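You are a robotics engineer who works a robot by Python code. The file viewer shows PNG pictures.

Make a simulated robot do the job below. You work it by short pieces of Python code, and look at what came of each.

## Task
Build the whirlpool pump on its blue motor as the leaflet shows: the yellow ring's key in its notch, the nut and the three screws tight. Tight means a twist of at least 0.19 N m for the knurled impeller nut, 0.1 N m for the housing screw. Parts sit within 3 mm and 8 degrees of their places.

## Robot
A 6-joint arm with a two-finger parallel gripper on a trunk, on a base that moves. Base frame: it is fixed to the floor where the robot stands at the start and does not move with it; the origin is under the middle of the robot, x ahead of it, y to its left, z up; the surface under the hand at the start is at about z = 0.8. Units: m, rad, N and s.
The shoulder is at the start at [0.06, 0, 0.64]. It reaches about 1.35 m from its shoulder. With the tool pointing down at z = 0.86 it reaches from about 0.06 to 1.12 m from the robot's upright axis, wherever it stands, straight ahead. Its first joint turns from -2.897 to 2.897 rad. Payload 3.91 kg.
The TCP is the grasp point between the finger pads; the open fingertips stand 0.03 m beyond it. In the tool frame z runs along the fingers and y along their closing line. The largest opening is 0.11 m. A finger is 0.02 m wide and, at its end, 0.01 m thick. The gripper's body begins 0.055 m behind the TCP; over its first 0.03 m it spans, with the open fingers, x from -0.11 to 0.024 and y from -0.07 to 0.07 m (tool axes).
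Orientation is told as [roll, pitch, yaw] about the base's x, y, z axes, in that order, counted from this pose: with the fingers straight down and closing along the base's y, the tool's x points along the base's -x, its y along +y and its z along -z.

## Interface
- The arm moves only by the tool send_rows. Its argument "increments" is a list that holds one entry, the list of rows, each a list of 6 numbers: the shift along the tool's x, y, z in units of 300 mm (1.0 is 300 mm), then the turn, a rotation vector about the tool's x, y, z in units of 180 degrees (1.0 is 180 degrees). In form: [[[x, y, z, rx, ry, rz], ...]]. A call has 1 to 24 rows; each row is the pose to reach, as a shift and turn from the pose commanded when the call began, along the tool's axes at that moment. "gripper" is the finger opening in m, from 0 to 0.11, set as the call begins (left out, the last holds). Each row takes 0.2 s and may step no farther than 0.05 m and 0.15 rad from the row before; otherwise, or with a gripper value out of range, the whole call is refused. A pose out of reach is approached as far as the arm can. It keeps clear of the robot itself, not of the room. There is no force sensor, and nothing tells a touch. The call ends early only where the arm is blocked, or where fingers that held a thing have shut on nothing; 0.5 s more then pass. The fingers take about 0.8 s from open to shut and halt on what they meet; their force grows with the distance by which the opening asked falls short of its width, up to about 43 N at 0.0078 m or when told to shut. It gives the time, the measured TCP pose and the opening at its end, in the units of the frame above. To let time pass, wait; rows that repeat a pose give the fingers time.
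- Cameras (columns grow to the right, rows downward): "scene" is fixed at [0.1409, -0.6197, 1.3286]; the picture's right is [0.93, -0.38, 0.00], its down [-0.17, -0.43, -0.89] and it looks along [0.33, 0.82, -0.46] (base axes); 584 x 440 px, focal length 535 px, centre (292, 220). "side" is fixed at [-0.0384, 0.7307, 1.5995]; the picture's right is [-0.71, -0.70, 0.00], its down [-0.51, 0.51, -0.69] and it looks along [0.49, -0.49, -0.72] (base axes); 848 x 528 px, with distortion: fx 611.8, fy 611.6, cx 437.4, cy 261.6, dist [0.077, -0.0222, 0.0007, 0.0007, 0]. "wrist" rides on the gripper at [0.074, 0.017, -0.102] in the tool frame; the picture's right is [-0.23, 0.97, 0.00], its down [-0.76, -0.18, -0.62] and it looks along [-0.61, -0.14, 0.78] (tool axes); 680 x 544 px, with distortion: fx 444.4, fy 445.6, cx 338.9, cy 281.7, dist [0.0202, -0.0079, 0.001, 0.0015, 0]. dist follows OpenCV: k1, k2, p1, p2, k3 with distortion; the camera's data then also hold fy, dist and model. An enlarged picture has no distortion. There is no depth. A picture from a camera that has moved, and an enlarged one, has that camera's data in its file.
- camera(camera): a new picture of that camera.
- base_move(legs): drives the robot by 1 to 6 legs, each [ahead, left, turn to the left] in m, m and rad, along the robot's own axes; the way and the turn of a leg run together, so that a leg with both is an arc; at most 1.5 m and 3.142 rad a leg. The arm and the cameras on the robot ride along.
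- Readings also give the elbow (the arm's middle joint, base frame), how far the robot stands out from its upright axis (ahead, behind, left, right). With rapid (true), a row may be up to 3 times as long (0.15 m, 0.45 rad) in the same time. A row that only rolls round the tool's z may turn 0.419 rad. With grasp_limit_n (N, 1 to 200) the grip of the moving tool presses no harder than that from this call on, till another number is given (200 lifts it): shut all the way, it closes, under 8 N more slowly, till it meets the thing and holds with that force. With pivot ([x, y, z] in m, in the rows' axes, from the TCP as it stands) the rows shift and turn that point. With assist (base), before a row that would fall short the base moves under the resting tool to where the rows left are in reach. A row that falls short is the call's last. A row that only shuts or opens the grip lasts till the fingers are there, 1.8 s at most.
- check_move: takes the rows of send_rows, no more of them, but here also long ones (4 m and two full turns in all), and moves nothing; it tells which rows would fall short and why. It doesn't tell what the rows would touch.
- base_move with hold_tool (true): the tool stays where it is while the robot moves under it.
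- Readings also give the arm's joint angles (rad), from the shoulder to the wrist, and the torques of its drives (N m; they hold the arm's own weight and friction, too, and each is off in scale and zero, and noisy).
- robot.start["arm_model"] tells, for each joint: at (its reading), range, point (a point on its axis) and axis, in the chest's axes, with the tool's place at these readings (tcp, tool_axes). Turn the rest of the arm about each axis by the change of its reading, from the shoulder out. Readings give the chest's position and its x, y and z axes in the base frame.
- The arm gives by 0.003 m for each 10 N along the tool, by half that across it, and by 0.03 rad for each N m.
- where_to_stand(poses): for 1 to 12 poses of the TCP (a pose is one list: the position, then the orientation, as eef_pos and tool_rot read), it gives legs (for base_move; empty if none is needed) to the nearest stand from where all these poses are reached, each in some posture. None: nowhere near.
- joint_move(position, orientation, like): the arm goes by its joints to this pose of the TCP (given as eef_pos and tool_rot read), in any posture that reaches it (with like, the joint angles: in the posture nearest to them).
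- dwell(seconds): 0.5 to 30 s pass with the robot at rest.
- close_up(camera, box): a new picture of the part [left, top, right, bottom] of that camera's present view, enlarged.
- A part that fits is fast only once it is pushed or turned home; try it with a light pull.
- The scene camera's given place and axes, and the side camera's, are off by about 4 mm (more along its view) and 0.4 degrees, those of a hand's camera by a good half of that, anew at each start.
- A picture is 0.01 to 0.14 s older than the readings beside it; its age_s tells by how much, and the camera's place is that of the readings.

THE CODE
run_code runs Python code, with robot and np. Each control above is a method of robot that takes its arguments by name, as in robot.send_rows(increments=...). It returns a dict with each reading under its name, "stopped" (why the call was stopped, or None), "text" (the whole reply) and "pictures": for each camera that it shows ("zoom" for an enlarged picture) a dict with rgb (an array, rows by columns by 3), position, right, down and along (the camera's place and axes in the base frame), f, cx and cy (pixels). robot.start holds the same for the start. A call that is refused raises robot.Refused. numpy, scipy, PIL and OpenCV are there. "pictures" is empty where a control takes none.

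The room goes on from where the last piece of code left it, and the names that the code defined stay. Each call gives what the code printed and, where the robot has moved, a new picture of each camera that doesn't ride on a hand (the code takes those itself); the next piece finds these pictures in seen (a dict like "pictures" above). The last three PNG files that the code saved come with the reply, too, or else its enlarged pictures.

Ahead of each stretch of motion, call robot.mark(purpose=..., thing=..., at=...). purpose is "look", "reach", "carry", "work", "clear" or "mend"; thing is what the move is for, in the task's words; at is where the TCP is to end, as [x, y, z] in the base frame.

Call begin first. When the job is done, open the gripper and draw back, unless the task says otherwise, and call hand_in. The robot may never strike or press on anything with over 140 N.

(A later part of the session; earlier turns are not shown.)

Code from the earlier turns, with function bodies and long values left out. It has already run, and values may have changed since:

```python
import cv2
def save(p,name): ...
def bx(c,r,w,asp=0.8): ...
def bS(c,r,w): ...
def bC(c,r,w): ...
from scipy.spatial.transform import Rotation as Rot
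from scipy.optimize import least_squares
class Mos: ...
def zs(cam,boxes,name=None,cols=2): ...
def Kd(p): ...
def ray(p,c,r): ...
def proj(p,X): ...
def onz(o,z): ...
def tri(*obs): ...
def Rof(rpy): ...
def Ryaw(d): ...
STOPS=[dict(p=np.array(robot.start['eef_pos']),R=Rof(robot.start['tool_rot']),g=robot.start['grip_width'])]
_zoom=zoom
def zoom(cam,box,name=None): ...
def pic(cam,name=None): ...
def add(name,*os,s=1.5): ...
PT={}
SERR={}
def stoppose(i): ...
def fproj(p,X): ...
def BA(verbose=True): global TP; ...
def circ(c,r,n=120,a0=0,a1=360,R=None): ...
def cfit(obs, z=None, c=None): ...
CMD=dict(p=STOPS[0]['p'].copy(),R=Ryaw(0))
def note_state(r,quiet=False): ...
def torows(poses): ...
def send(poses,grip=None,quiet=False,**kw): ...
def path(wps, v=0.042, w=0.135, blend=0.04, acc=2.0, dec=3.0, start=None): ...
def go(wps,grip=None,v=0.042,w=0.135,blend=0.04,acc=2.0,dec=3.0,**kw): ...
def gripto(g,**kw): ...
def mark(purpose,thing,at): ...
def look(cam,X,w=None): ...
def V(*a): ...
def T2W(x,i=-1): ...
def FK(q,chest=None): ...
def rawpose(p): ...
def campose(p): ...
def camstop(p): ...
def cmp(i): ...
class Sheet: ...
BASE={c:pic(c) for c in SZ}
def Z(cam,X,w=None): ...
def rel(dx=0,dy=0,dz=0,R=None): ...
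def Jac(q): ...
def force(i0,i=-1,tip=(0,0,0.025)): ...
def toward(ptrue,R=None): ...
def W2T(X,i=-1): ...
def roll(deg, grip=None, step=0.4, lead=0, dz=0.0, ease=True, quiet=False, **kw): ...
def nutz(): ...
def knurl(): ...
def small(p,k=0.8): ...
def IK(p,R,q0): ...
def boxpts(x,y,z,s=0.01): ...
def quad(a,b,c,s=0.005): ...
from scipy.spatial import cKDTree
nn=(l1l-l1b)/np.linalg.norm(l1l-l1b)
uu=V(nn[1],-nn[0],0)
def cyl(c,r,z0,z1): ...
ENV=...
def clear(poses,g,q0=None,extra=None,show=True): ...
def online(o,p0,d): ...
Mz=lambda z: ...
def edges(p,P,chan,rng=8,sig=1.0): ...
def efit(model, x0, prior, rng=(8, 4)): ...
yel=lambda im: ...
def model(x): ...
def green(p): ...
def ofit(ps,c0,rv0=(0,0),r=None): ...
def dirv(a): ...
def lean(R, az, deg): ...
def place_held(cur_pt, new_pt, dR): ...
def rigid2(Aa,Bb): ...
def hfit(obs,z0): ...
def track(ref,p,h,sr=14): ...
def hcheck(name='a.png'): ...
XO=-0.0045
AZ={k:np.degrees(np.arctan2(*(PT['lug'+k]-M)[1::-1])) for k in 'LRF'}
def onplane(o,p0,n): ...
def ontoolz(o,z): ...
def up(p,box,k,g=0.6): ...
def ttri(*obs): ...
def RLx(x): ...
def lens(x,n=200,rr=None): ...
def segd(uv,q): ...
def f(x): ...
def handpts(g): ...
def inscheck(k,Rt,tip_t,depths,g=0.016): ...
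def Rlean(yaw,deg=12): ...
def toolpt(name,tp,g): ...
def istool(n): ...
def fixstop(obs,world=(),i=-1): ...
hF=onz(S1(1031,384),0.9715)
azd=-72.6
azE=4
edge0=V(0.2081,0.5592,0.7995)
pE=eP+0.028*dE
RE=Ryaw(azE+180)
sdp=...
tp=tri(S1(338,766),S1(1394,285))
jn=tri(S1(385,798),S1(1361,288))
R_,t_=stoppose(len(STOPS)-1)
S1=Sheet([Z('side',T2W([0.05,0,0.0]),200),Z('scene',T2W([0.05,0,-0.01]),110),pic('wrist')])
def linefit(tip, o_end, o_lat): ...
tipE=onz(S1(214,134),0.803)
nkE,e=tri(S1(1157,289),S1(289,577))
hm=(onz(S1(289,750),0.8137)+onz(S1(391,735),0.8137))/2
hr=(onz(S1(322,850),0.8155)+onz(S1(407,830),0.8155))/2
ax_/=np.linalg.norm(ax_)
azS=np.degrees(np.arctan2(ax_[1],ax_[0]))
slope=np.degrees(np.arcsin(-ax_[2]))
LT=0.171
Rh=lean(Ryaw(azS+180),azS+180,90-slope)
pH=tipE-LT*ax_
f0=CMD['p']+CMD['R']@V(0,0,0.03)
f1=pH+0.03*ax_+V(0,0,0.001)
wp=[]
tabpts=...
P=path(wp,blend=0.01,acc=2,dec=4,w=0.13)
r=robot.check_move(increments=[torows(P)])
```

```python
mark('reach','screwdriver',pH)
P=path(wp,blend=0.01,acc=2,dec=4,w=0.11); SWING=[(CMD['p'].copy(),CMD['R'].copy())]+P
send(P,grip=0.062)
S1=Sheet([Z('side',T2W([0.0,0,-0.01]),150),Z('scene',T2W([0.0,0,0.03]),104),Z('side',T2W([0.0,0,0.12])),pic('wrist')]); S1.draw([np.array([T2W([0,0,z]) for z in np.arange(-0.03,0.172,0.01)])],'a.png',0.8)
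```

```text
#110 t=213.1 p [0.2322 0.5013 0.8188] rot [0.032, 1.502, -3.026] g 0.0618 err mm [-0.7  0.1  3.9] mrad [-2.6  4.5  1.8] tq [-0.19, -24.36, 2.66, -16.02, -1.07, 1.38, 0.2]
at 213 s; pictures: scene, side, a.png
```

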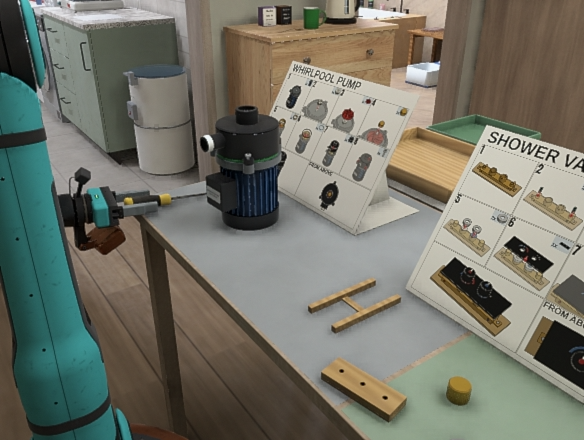

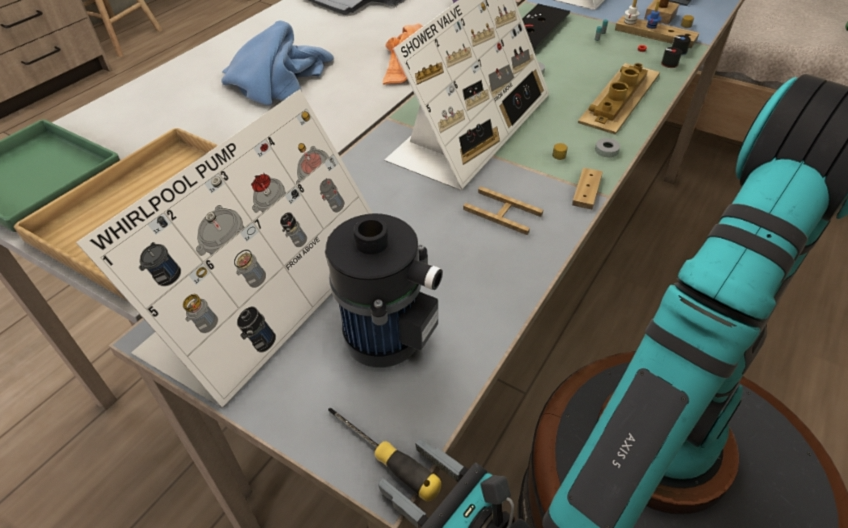

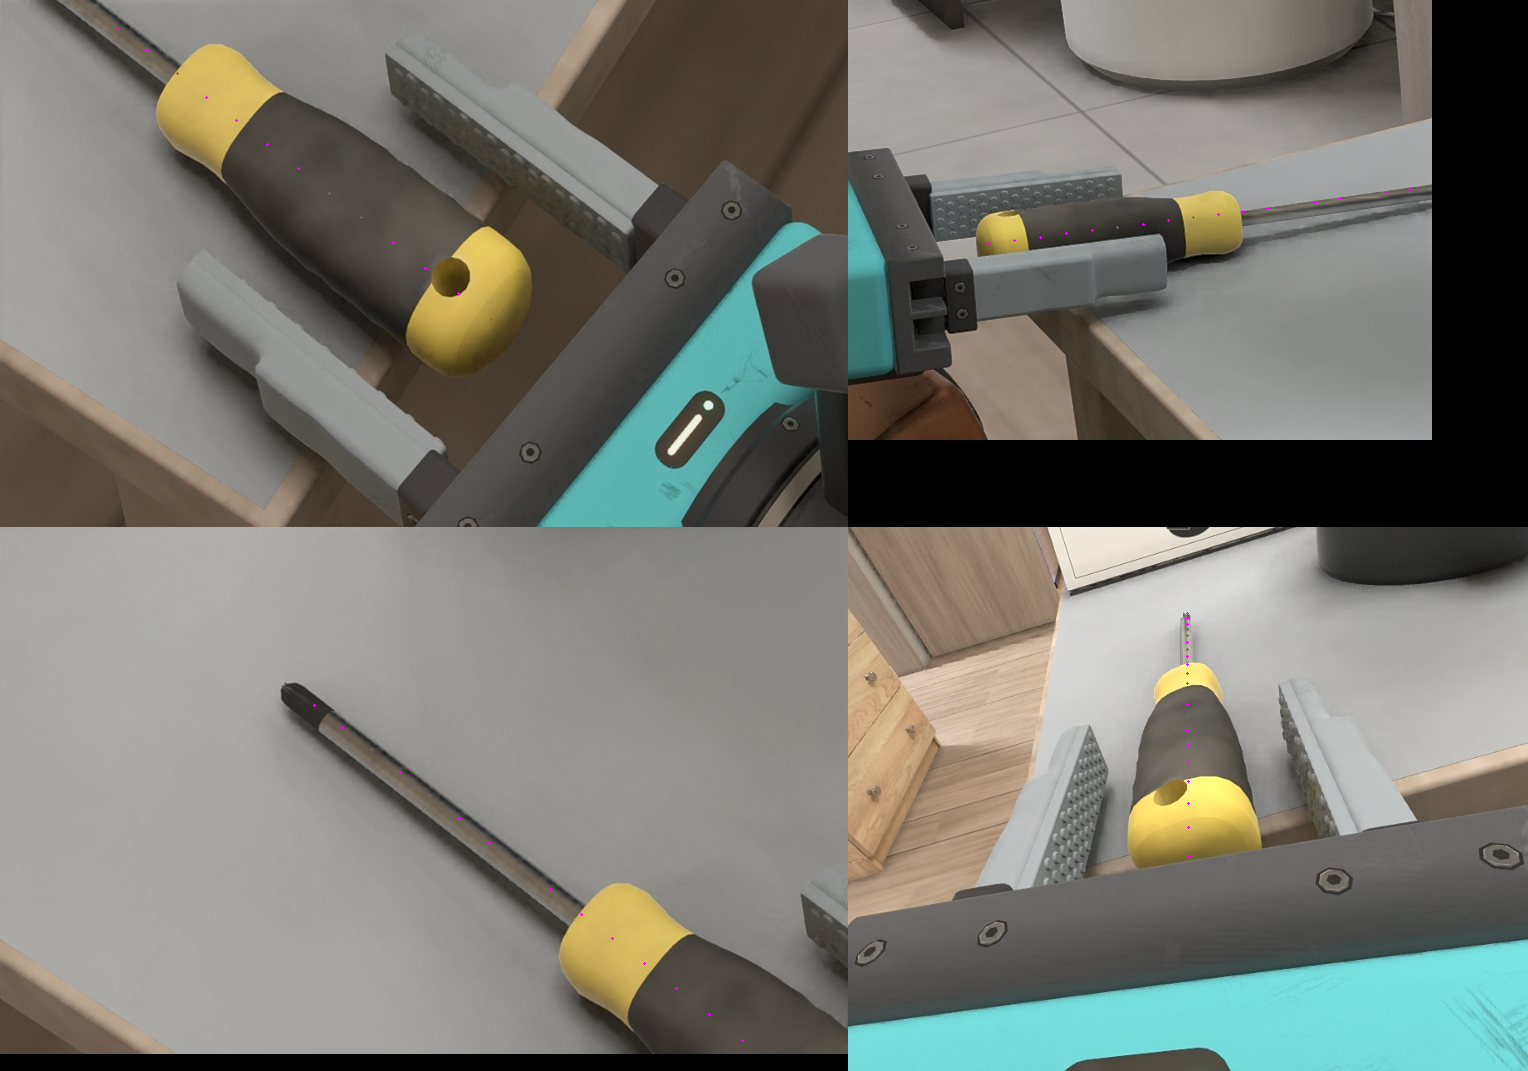

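```python
fixstop([('rs+2',S1(731,210)),('rs+1',S1(675,278)),('rs-1',S1(530,452)),('rs+2',S1(913,248)),('rs+1',S1(903,227)),('rs-1',S1(878,177)),('rs-2',S1(869,157))])
def line3(obs,p0,d0):
    # 3D line through image points (any place along it)
    a=np.cross(d0,[0,0,1]) if abs(d0[2])<0.9 else np.cross(d0,[1,0,0]); a/=np.linalg.norm(a); b=np.cross(d0,a)
    def un(x):
        dd=d0+a*x[2]+b*x[3]; return p0+a*x[0]+b*x[1],dd/np.linalg.norm(dd)
    def f(x):
        p,dd=un(x); out=[]
        for o in obs:
            t,v=ray(*o); n=np.cross(dd,v); out.append(1000*np.dot(p-t,n)/np.linalg.norm(n))
        return out
    s=least_squares(f,np.zeros(4),x_scale=0.001); return (*un(s.x),np.round(s.fun,2))
pl,dl,e=line3([S1(283,686),S1(326,720),S1(578,919),S1(172,77),S1(1243,217),S1(1430,192),S1(1186,613),S1(1187,660),S1(1183,227),S1(252,135),S1(447,288)],tipE,ax_); print(pl,dl,e)
tipE=pl+dl*online(S1(283,686),pl,dl)[0]
R_,t_=stoppose(len(STOPS)-1); print(tipE,1000*W2T(tipE),1000*W2T(tipE-0.171*dl),R_.T@dl)
```

```text
fix [ 0.6 -0.2  0.4 -0.9 -0.2 -0.6] res [ 0.5  0.1  0.2  0.3  0.8  0.8  0.6 -0.6  0.3 -0.9  1.3 -0.4  1.1  0.2]
[0.403  0.5162 0.8049] [ 0.9942  0.0892 -0.0594] [ 0.24  0.14 -0.35 -0.39 -0.33  0.17 -0.05 -0.23  0.3   0.4   0.18]
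[0.4021 0.5161 0.8049] [ -1.5388  -0.5992 171.9657] [-3.0986  0.3518  0.9754] [ 0.0091 -0.0056  0.9999]
at 213 s; pictures: none, as the robot has not moved
```

```python
def zoom(cam,box,name=None):
    p=_zoom(cam,box,name); p['stop']=len(STOPS)-1; p['box']=box; return p
def rot_between(a,b):
    v=np.cross(a,b); s=np.linalg.norm(v); return Rot.from_rotvec(v/s*np.arctan2(s,a@b)).as_matrix()
def follow(obs,h=9,sr=18):
    new={}; out=[]
    for n,(p,c,r) in obs:
        if id(p) not in new: new[id(p)]=zoom(p['cam'],p['box'])
        pad=lambda q:dict(q,rgb=np.pad(q['rgb'],((40,40),(40,40),(0,0)),mode='edge'))
        o,v=track((pad(p),int(round(c))+40,int(round(r))+40),pad(new[id(p)]),h,sr)
        if v>0.75: out.append((n,(new[id(p)],o[1]-40+c-round(c),o[2]-40+r-round(r))))
    return out
Sx=Sheet([Z('side',STOPS[-1]['p']+STOPS[-1]['R']@V(0,0,-0.01),150),Z('scene',STOPS[-1]['p']+STOPS[-1]['R']@V(0,0,0.03),104)])
print([(a['cx']-b['cx'],a['cy']-b['cy']) for a,b in zip(Sx.ps,S1.ps)])
RS=[('rs+2',Sx(731,210)),('rs+1',Sx(675,278)),('rs-1',Sx(530,452)),('rs+2',Sx(913,248)),('rs+1',Sx(903,227)),('rs-1',Sx(878,177)),('rs-2',Sx(869,157))]
dR=rot_between(R_[:,2],dl)
tg=place_held(t_,tipE-0.171*dl,dR)
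go([tg],v=0.003,acc=1,dec=1)
fixstop(follow(RS)); print(1000*W2T(tipE),1000*W2T(tipE-0.171*dl))
```

```text
[(0.0, 0.0), (0.0, 0.0)]
#111 t=214.1 p [0.2342 0.5    0.815 ] rot [0.024, 1.514, -3.029] g 0.0618 err mm [ 0.5 -1.   3.2] mrad [-1.9  1.7  1.2] tq [-1.14, -24.45, 3.07, -15.77, -1.11, 1.31, 0.02] 
fix [ 0.5 -0.5  0.5 -1.7  0.4 -1.4] res [ 0.6  0.2  0.2  0.2  0.7  0.6  0.4 -0.6  0.3 -1.   1.5 -0.6  1.3  0.2]
[  0.9271  -0.5527 170.5059] [ 1.4659 -0.4897 -0.4933]
at 214 s; pictures: scene, side, 461_zoom.png, 463_zoom.png, 464_zoom.png
```

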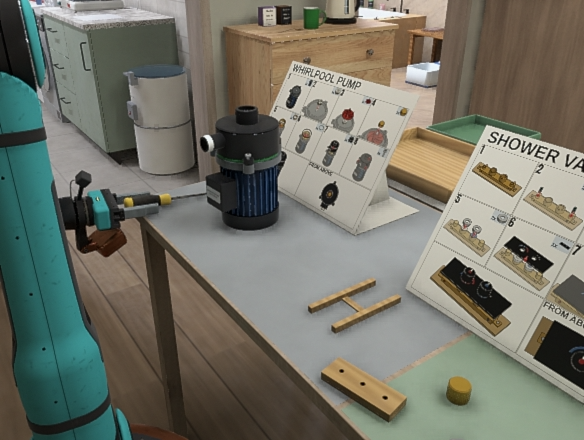

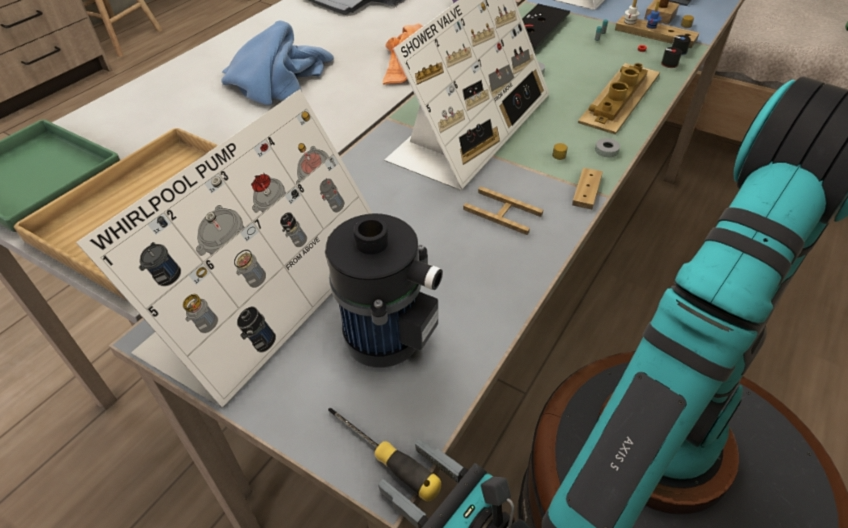

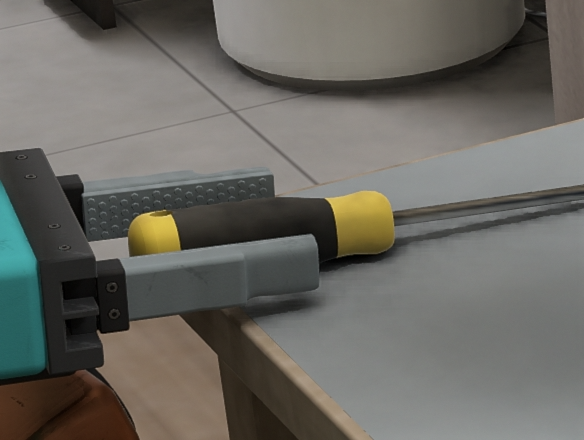

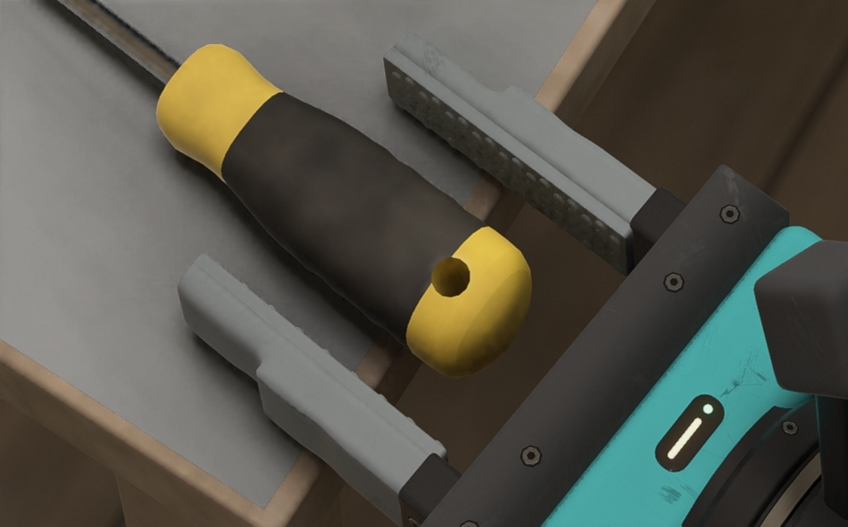

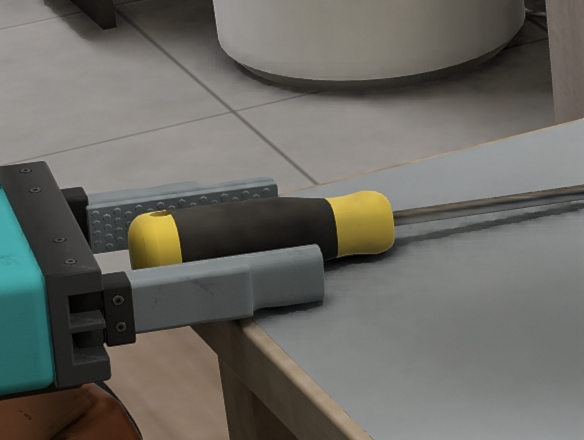

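```python
send([rel(0,0.0003,0.0009)]*3,grip=0.0,grasp_limit_n=10)
gripto(0.0,grasp_limit_n=200)
ob=follow(RS); fixstop(ob); print(1000*W2T(tipE),1000*W2T(tipE-0.171*dl))
PICK2=(CMD['p'].copy(),CMD['R'].copy())
S1=Sheet([ob[0][1][0],ob[-1][1][0],Z('side',T2W([0.0,0,0.12])),Z('wrist',T2W([0,0,0.15]))]); S1.draw([np.array([T2W([0,0,z]) for z in np.arange(-0.03,0.172,0.01)])],'a.png',0.8)
```

```text
#112 t=216.6 p [0.2328 0.5008 0.816 ] rot [0.016, 1.516, -3.036] g 0.0334 err mm [-0.9 -0.5  3.3] mrad [-1.2 -0.3  2.2] tq [-0.1, -24.1, 2.16, -15.01, -0.69, 1.07, 0.09] 
#113 t=217.5 p [0.2328 0.5008 0.816 ] rot [0.028, 1.513, -3.024] g 0.0326 err mm [-0.9 -0.5  3.3] mrad [-2.2  2.7  2.2] tq [-0.11, -24.31, 3.16, -15.54, -0.79, 1.21, 0.13] 
fix [ 0.5 -0.3  0.9 -0.3 -0.3 -1.2] res [ 0.7  0.2  0.2  0.3  0.7  0.7  0.3 -0.5  0.3 -1.1  1.3 -0.5  1.3  0.2]
[ -0.1171  -0.1706 170.6247] [ 0.2179 -0.3314 -0.3749]
at 218 s; pictures: scene, side, a.png
```

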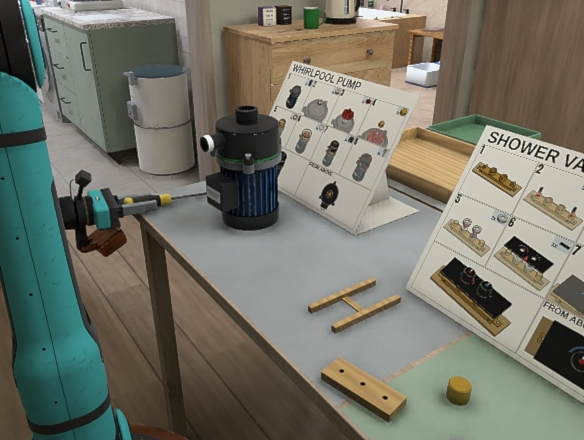

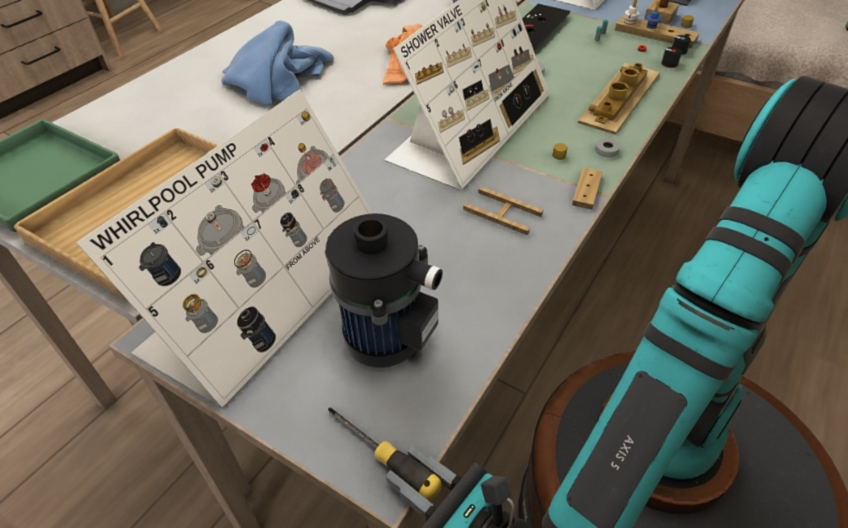

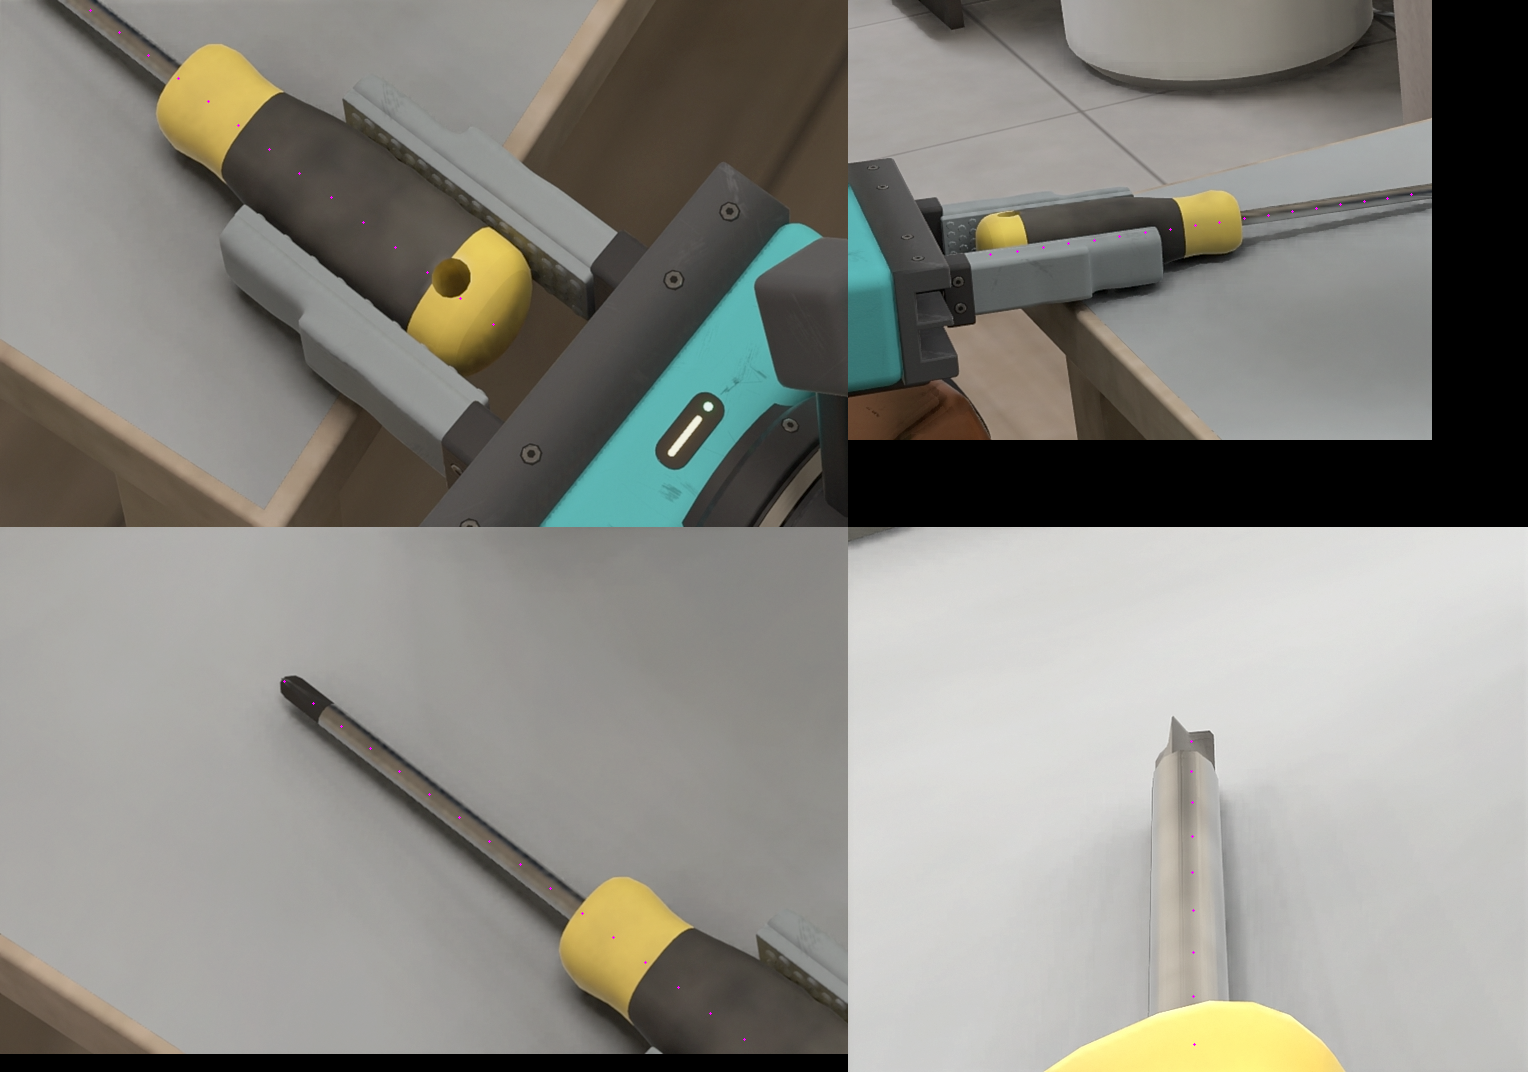

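```python
pL=dict(S1.ps[3]); 
# cross of the left screw, from the picture taken at its release (same zoom box as then)
b=dict(BASE['wrist'],stop=89); uv=proj(b,T2W([XO,0,0.04],89))[0]; pL=dict(zoom('wrist',bx(*uv,114,0.8)),stop=89)
def crossang(pts,z):
    P_=np.array([onz(o,z) for o in pts]); c=P_.mean(0); a=np.degrees(np.arctan2(P_[:,1]-c[1],P_[:,0]-c[0]))
    return np.degrees(np.angle(np.exp(4j*np.radians(a)).mean()))/4%90,c,np.round(a%90)
aL=crossang([(pL,325,392),(pL,390,374),(pL,407,432),(pL,341,451)],0.9708); print(aL)
WING=10.0; TIP=V(0,-0.0006,0.1706)
def pickyaw(cross,lo,hi):
    c=[y for y in (cross-WING+90*np.arange(-4,5)) if y<=hi]; return max(c)
yL=pickyaw(aL[0],156,216); print(yL)
HEAD={'L':V(*PT['lugL'][:2],0.9708),'R':PT['headR'].copy(),'F':hF.copy()}
k='L'; o=dirv(AZ[k]); Rk=Ryaw(yL); t=HEAD[k]+V(0,0,0.008)-Rk@TIP
wp=[(CMD['p']+V(-0.005,0,0.07),lean(Ryaw(185),185,84)),(V(0.29,0.48,1.12),lean(Ryaw((185+yL)/2),180,35)),(t+0.015*o+V(0,0,0.055),Rk),(t+0.001*o+V(0,0.0008,-0.002),Rk)]
sdv=np.array([[0,0,z] for z in np.arange(0.03,0.172,0.005)])
P=path(wp,blend=0.05,acc=3,dec=5,w=0.13); clear(P[1:-4],0.033,extra=sdv); clear(P[1:],0.033,extra=sdv)
```

```text
(np.float64(9.998726061524637), array([0.3877, 0.4164, 0.9708]), array([ 7., 13.,  8., 12.]))
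179.99872606152465
14 rows; joint margin 0.22 {('hand', 'edge'): (27, 0), ('hand', 'table'): (-67, 0), ('wrist', 'table'): (-10, 0), ('fore', 'table'): (40, 0), ('held', 'motor'): (31, 12), ('held', 'edge'): (28, 0), ('held', 'table'): (28, 0)} [-0.97 -0.08  0.    1.44 -0.03  1.76 -2.18]
18 rows; joint margin 0.22 {('hand', 'edge'): (27, 0), ('hand', 'table'): (-67, 0), ('wrist', 'table'): (-10, 0), ('fore', 'table'): (40, 0), ('held', 'motor'): (11, 17), ('held', 'edge'): (28, 0), ('held', 'table'): (28, 0)} [-0.91 -0.09  0.    1.52  0.    1.71 -2.23]
at 218 s; pictures: 473_zoom.png
```

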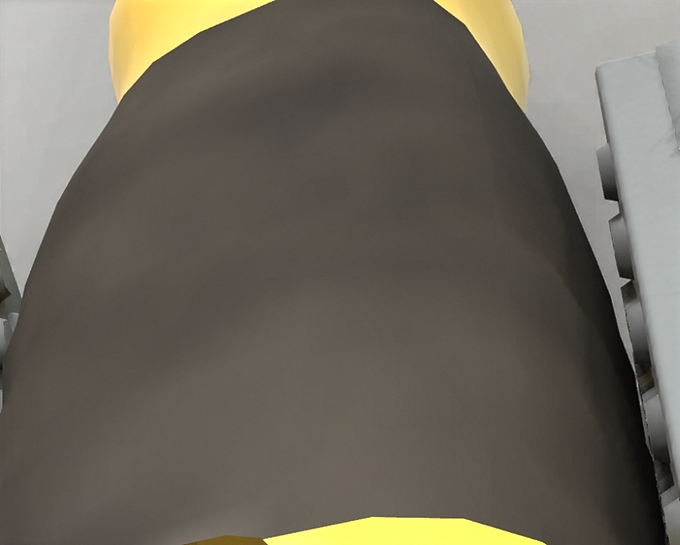

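```python
mark('carry','screwdriver',t-V(0,0,0.011))
send(P)
S1=Sheet([Z('side',T2W([0,0,0.13])),Z('scene',T2W([0,0,0.12])),up(Z('side',HEAD[k]),(324,160,524,330),3),up(Z('wrist',T2W(TIP)),(170,100,510,372),2)]); S1.draw([np.array([T2W(TIP*z/0.1706) for z in np.arange(0.0706,0.171,0.01)])],'a.png',0.8)
```

```text
#114 t=221.7 p [0.3868 0.4163 1.1508] rot [0.0, 0.005, 3.141] g 0.0326 err mm [-0.8 -1.1  3.4] mrad [-0.  -5.  -0.6] tq [0.11, -20.86, 3.18, -22.28, -0.05, 0.16, 0.06]
at 222 s; pictures: scene, side, a.png
```

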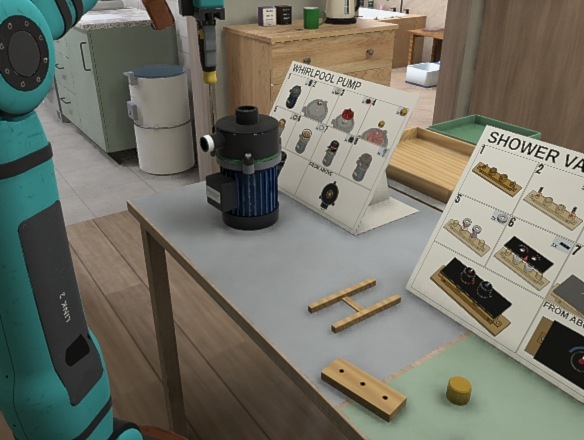

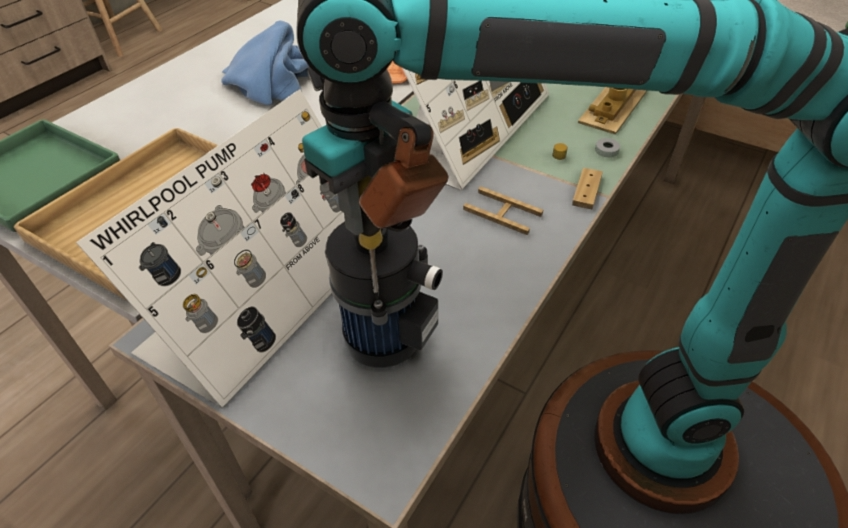

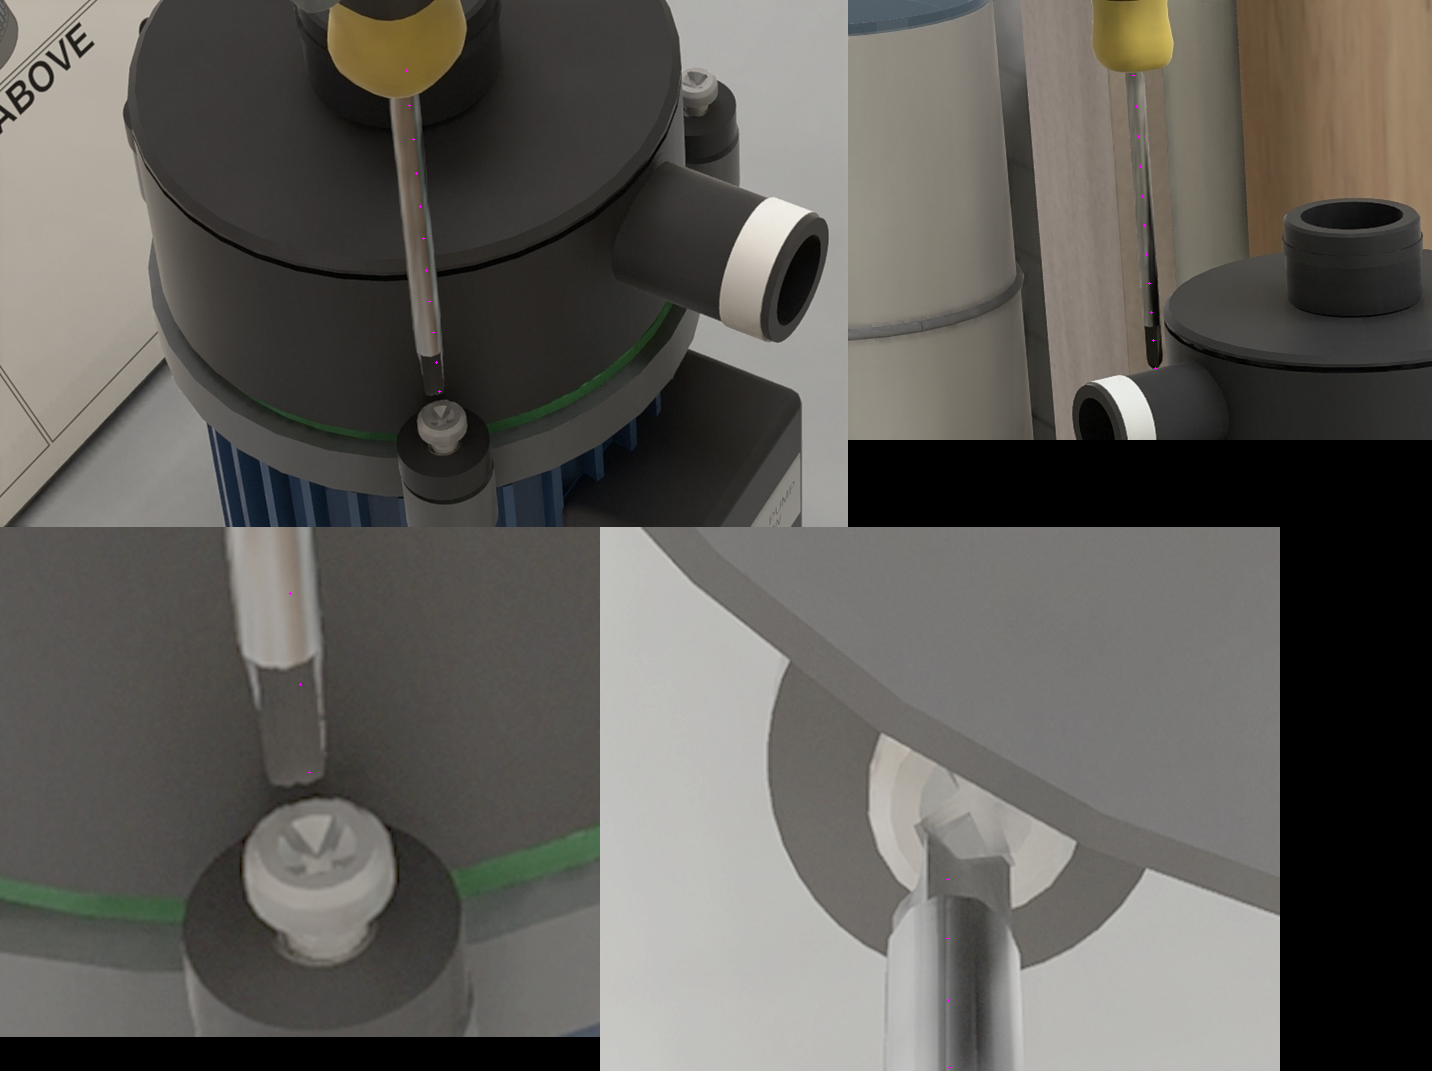

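```python
pl,dl,e=line3([S1(296,775),S1(281,660),S1(270,530),S1(405,100),S1(1154,362),S1(1151,325),S1(1135,75)],T2W(TIP),V(0,0,-1)); print(pl,dl,e)
tipw=pl+dl*online(S1(1154,368),pl,dl)[0]; print(tipw,pl+dl*online(S1(296,783),pl,dl)[0])
# shift the stop so that the wrist view agrees with the measured shank
i=len(STOPS)-1; SERR[i]=np.zeros(6); SERR[i][3:]=tipw-T2W(TIP); print(1000*SERR[i])
hd,e=tri(S1(317,843),S1(974,800)); print(hd,e,PT['lugL'],1000*(tipw-hd),onz(S1(317,843),0.9708))
print(crossang([S1(290,829),S1(339,819),S1(347,858),S1(296,870)],0.9708))
```

```text
[0.3877 0.4182 0.9802] [-0.0005  0.0122 -0.9999] [-0.12  0.14  0.   -0.02 -0.09  0.1  -0.01]
[0.3877 0.4182 0.98  ] [0.3877 0.4182 0.98  ]
[ 0.      0.      0.      0.075   1.3094 -0.2408]
[0.3886 0.4164 0.9708] [np.float64(0.19), np.float64(0.19)] [0.3884 0.4166 0.9519] [-0.8941  1.8048  9.2045] [0.3885 0.4163 0.9708]
(np.float64(13.37633216456697), array([0.3884, 0.4163, 0.9708]), array([11., 15., 13., 14.]))
at 222 s; pictures: none, as the robot has not moved
```

```python
iL=len(STOPS)-1; yL+=2; Rk=Ryaw(yL)
go([rel(0.001,-0.0015,-0.006,Rk),rel(0.0011,-0.0014,-0.0145,Rk)],v=0.004,blend=0.002,acc=1,dec=2); print(force(iL,tip=TIP))
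SB={k:bx(*proj(BASE['side'],HEAD[k])[0],142,528/848) for k in 'LRF'}
CB={k:bx(*proj(BASE['scene'],HEAD[k]+V(0,0,0.05))[0],98,440/584) for k in 'LRF'}
WB=bx(*proj(dict(BASE['wrist'],stop=iL),T2W(TIP,iL))[0],114,0.8)
def views(k): return [up(zoom('side',SB[k]),(344,170,504,330),3),up(zoom('wrist',WB),(220,130,460,370),2),zoom('scene',CB[k])]
def handle_z(p):
    hsv=cv2.cvtColor(p['rgb'],cv2.COLOR_RGB2HSV).astype(float); m=((hsv[...,0]>=19)&(hsv[...,0]<=32)&(hsv[...,1]>150)&(hsv[...,2]>35)).astype(np.uint8)
    n,lab,st,ce=cv2.connectedComponentsWithStats(m); j=1+np.argmax(st[1:,4]); yy,xx=np.nonzero(lab==j); c=xx.mean()
    cols=np.arange(int(c)-22,int(c)+23); rows=[yy[xx==q].max() for q in cols if (xx==q).any()]
    t=STOPS[p['stop']]['p']; return round(float(onplane((p,c,np.mean(rows)),t,dirv(75))[2]),4)
v0=views('L'); print(handle_z(S1.ps[1]),handle_z(v0[2])); Sheet(v0,'a.png',cols=3)
```

```text
#115 t=223.2 p [0.3882 0.4158 1.1385] rot [-0.003, 0.001, -3.109] g 0.0326 err mm [-0.5 -0.2  5.6] mrad [ 3.  -0.9 -2.3] tq [-1.02, -16.51, 2.81, -17.97, -0.16, 0.46, 0.22] 
[0.3 0.6 7.9]
1.0822 1.0698
at 223 s; pictures: scene, side, a.png
```

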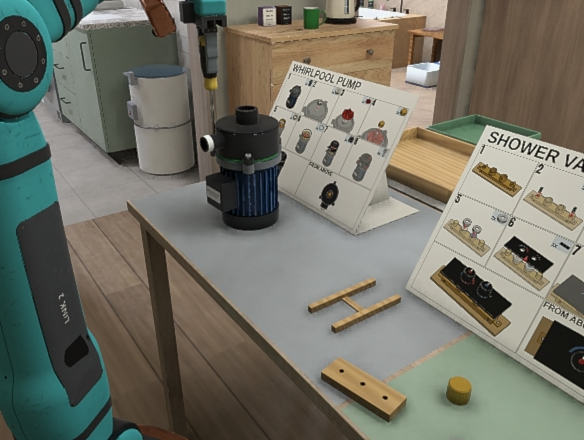

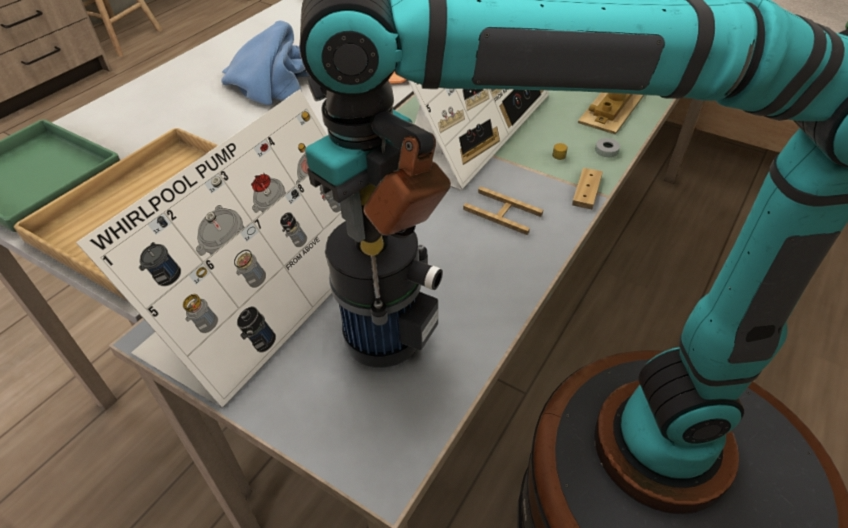

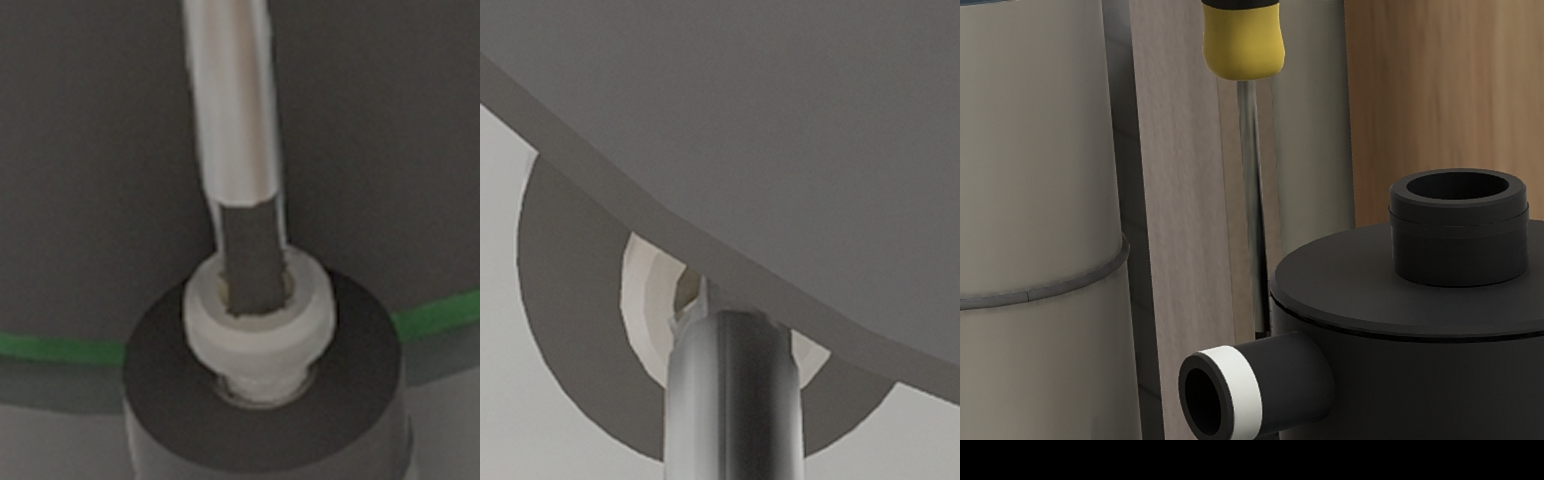

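```python
mark('work','housing screw',CMD['p'])
roll(270,dz=0.0007); print(force(iL,tip=TIP),STOPS[-1]['q'][6])
v1=views('L'); print(handle_z(v1[2])); Sheet(v0+v1,'a.png',cols=3)
```

```text
#116 t=226.3 p [0.389  0.4154 1.1377] rot [-0.001, 0.004, -1.536] g 0.0326 err mm [ 0.3 -0.6  5.5] mrad [ 4.   1.1 -0.1] tq [-0.65, -14.11, 2.95, -16.91, -0.41, 0.6, 0.17] 
[ 0.   1.3 10.6] 2.436
1.0691
at 226 s; pictures: scene, side, a.png
```

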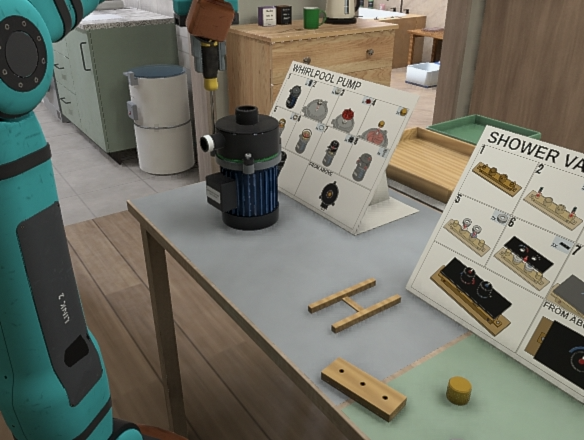

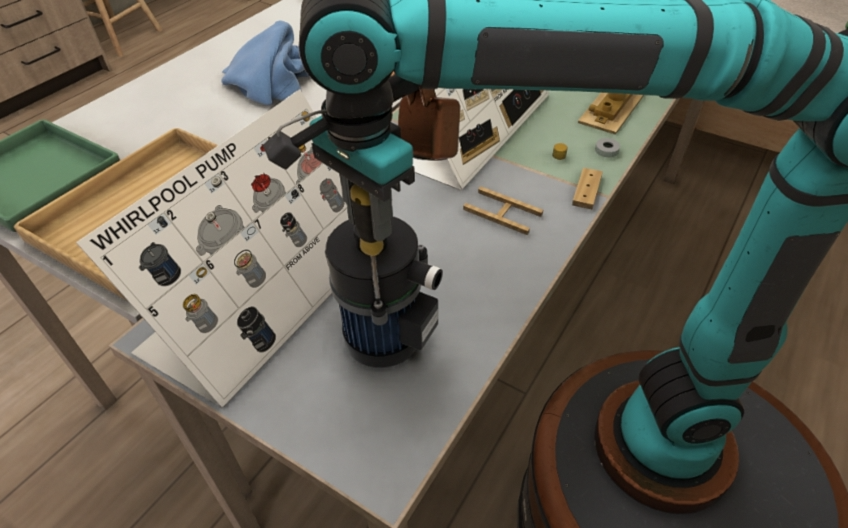

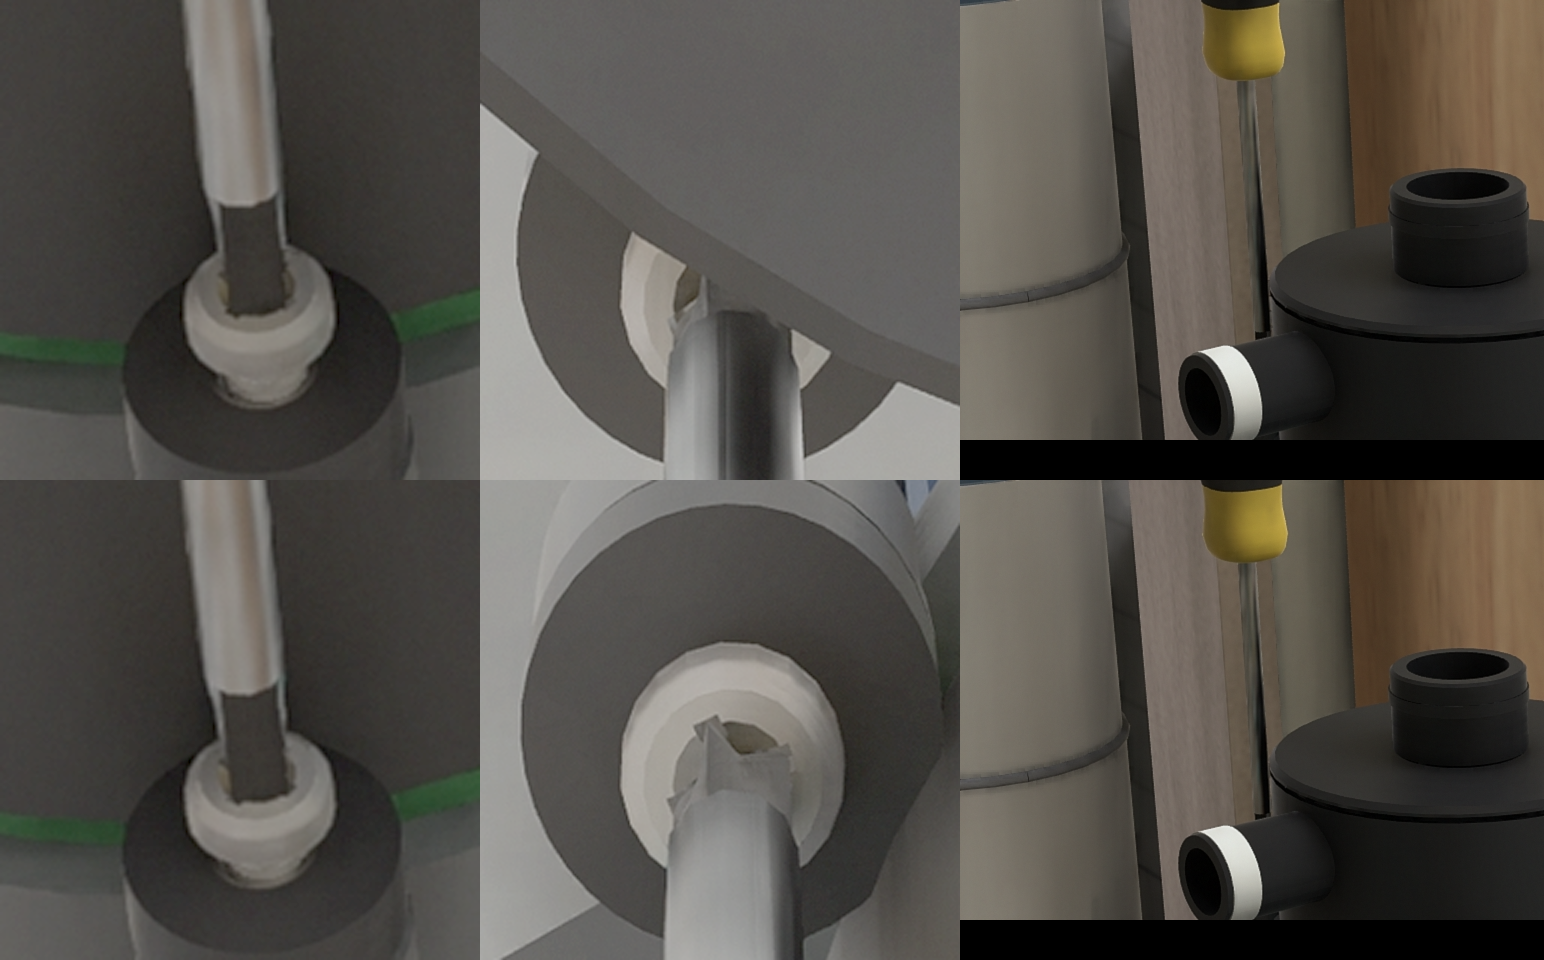

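```python
def rewind(deg=270,lift=0.0072,dxy=(0,0),dz=0.0,quiet=True):
    a=-np.radians(deg); n=int(np.ceil(abs(a)/0.40+1)); wv=np.ones(n); wv[0]=wv[-1]=0.5; f=np.cumsum(wv)/wv.sum()
    sh=CMD['R'].T@V(dxy[0],dxy[1],-dz)
    rows=[[0,0,-0.6*lift,0],[0,0,-lift,0]]+[[0,0,-lift,a*x] for x in f]+[[sh[0],sh[1],-0.6*lift,a],[sh[0],sh[1],-0.25*lift,a],[*sh,a]]
    r=robot.send_rows(increments=[[[round(float(v),7) for v in (x/0.3,y/0.3,z/0.3,0,0,w/np.pi)] for x,y,z,w in rows]])
    CMD['p']=CMD['p']+CMD['R']@sh; CMD['R']=CMD['R']@Rot.from_rotvec([0,0,a]).as_matrix(); note_state(r,quiet)
    if r['stopped']: print(r['text'])
    return r
def cycle(k,i0,n,zstop=None):
    hz=handle_z(zoom('scene',CB[k])); vs=[]
    for j in range(n):
        F=force(i0,tip=TIP); dxy=np.clip(F[:2]*0.00015,-0.0005,0.0005)*(np.hypot(*F[:2])>1.8)
        r=rewind(dxy=dxy); h1=handle_z(zoom('scene',CB[k])); print(' reseat',h1,force(i0,tip=TIP))
        if r['stopped'] or h1>hz+0.0007: print('not seated'); vs.append(views(k)); break
        r=roll(270,dz=0.00075,quiet=True); v=views(k); vs.append(v); h2=handle_z(v[2])
        print(' stroke',h2,force(i0,tip=TIP),'tq7',STOPS[-1]['tq'][6],'yawerr',round(1000*Rot.from_matrix(STOPS[-1]['R']@CMD['R'].T).as_rotvec()[2],1),'g',STOPS[-1]['g'])
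        if r['stopped'] or h2>hz-0.0003 or (zstop and h2<zstop): break
        hz=h2
    return vs
vs=cycle('L',iL,3); Sheet([p for v in vs for p in v[:1]]+[p for v in vs for p in v[1:2]],'a.png',cols=len(vs))
```

```text
reseat 1.069 [-0.1  0.   7.6]
 stroke 1.0683 [1.5 0.6 8.1] tq7 0.1 yawerr -0.1 g 0.0326
 reseat 1.0683 [0.2 0.2 6.5]
 stroke 1.0676 [ 0.5  2.3 10.8] tq7 0.15 yawerr 1.9 g 0.0326
 reseat 1.0675 [0.6 0.3 8.1]
 stroke 1.0668 [-0.4  1.4 10.8] tq7 0.13 yawerr 2.9 g 0.0325
at 248 s; pictures: scene, side, a.png
```

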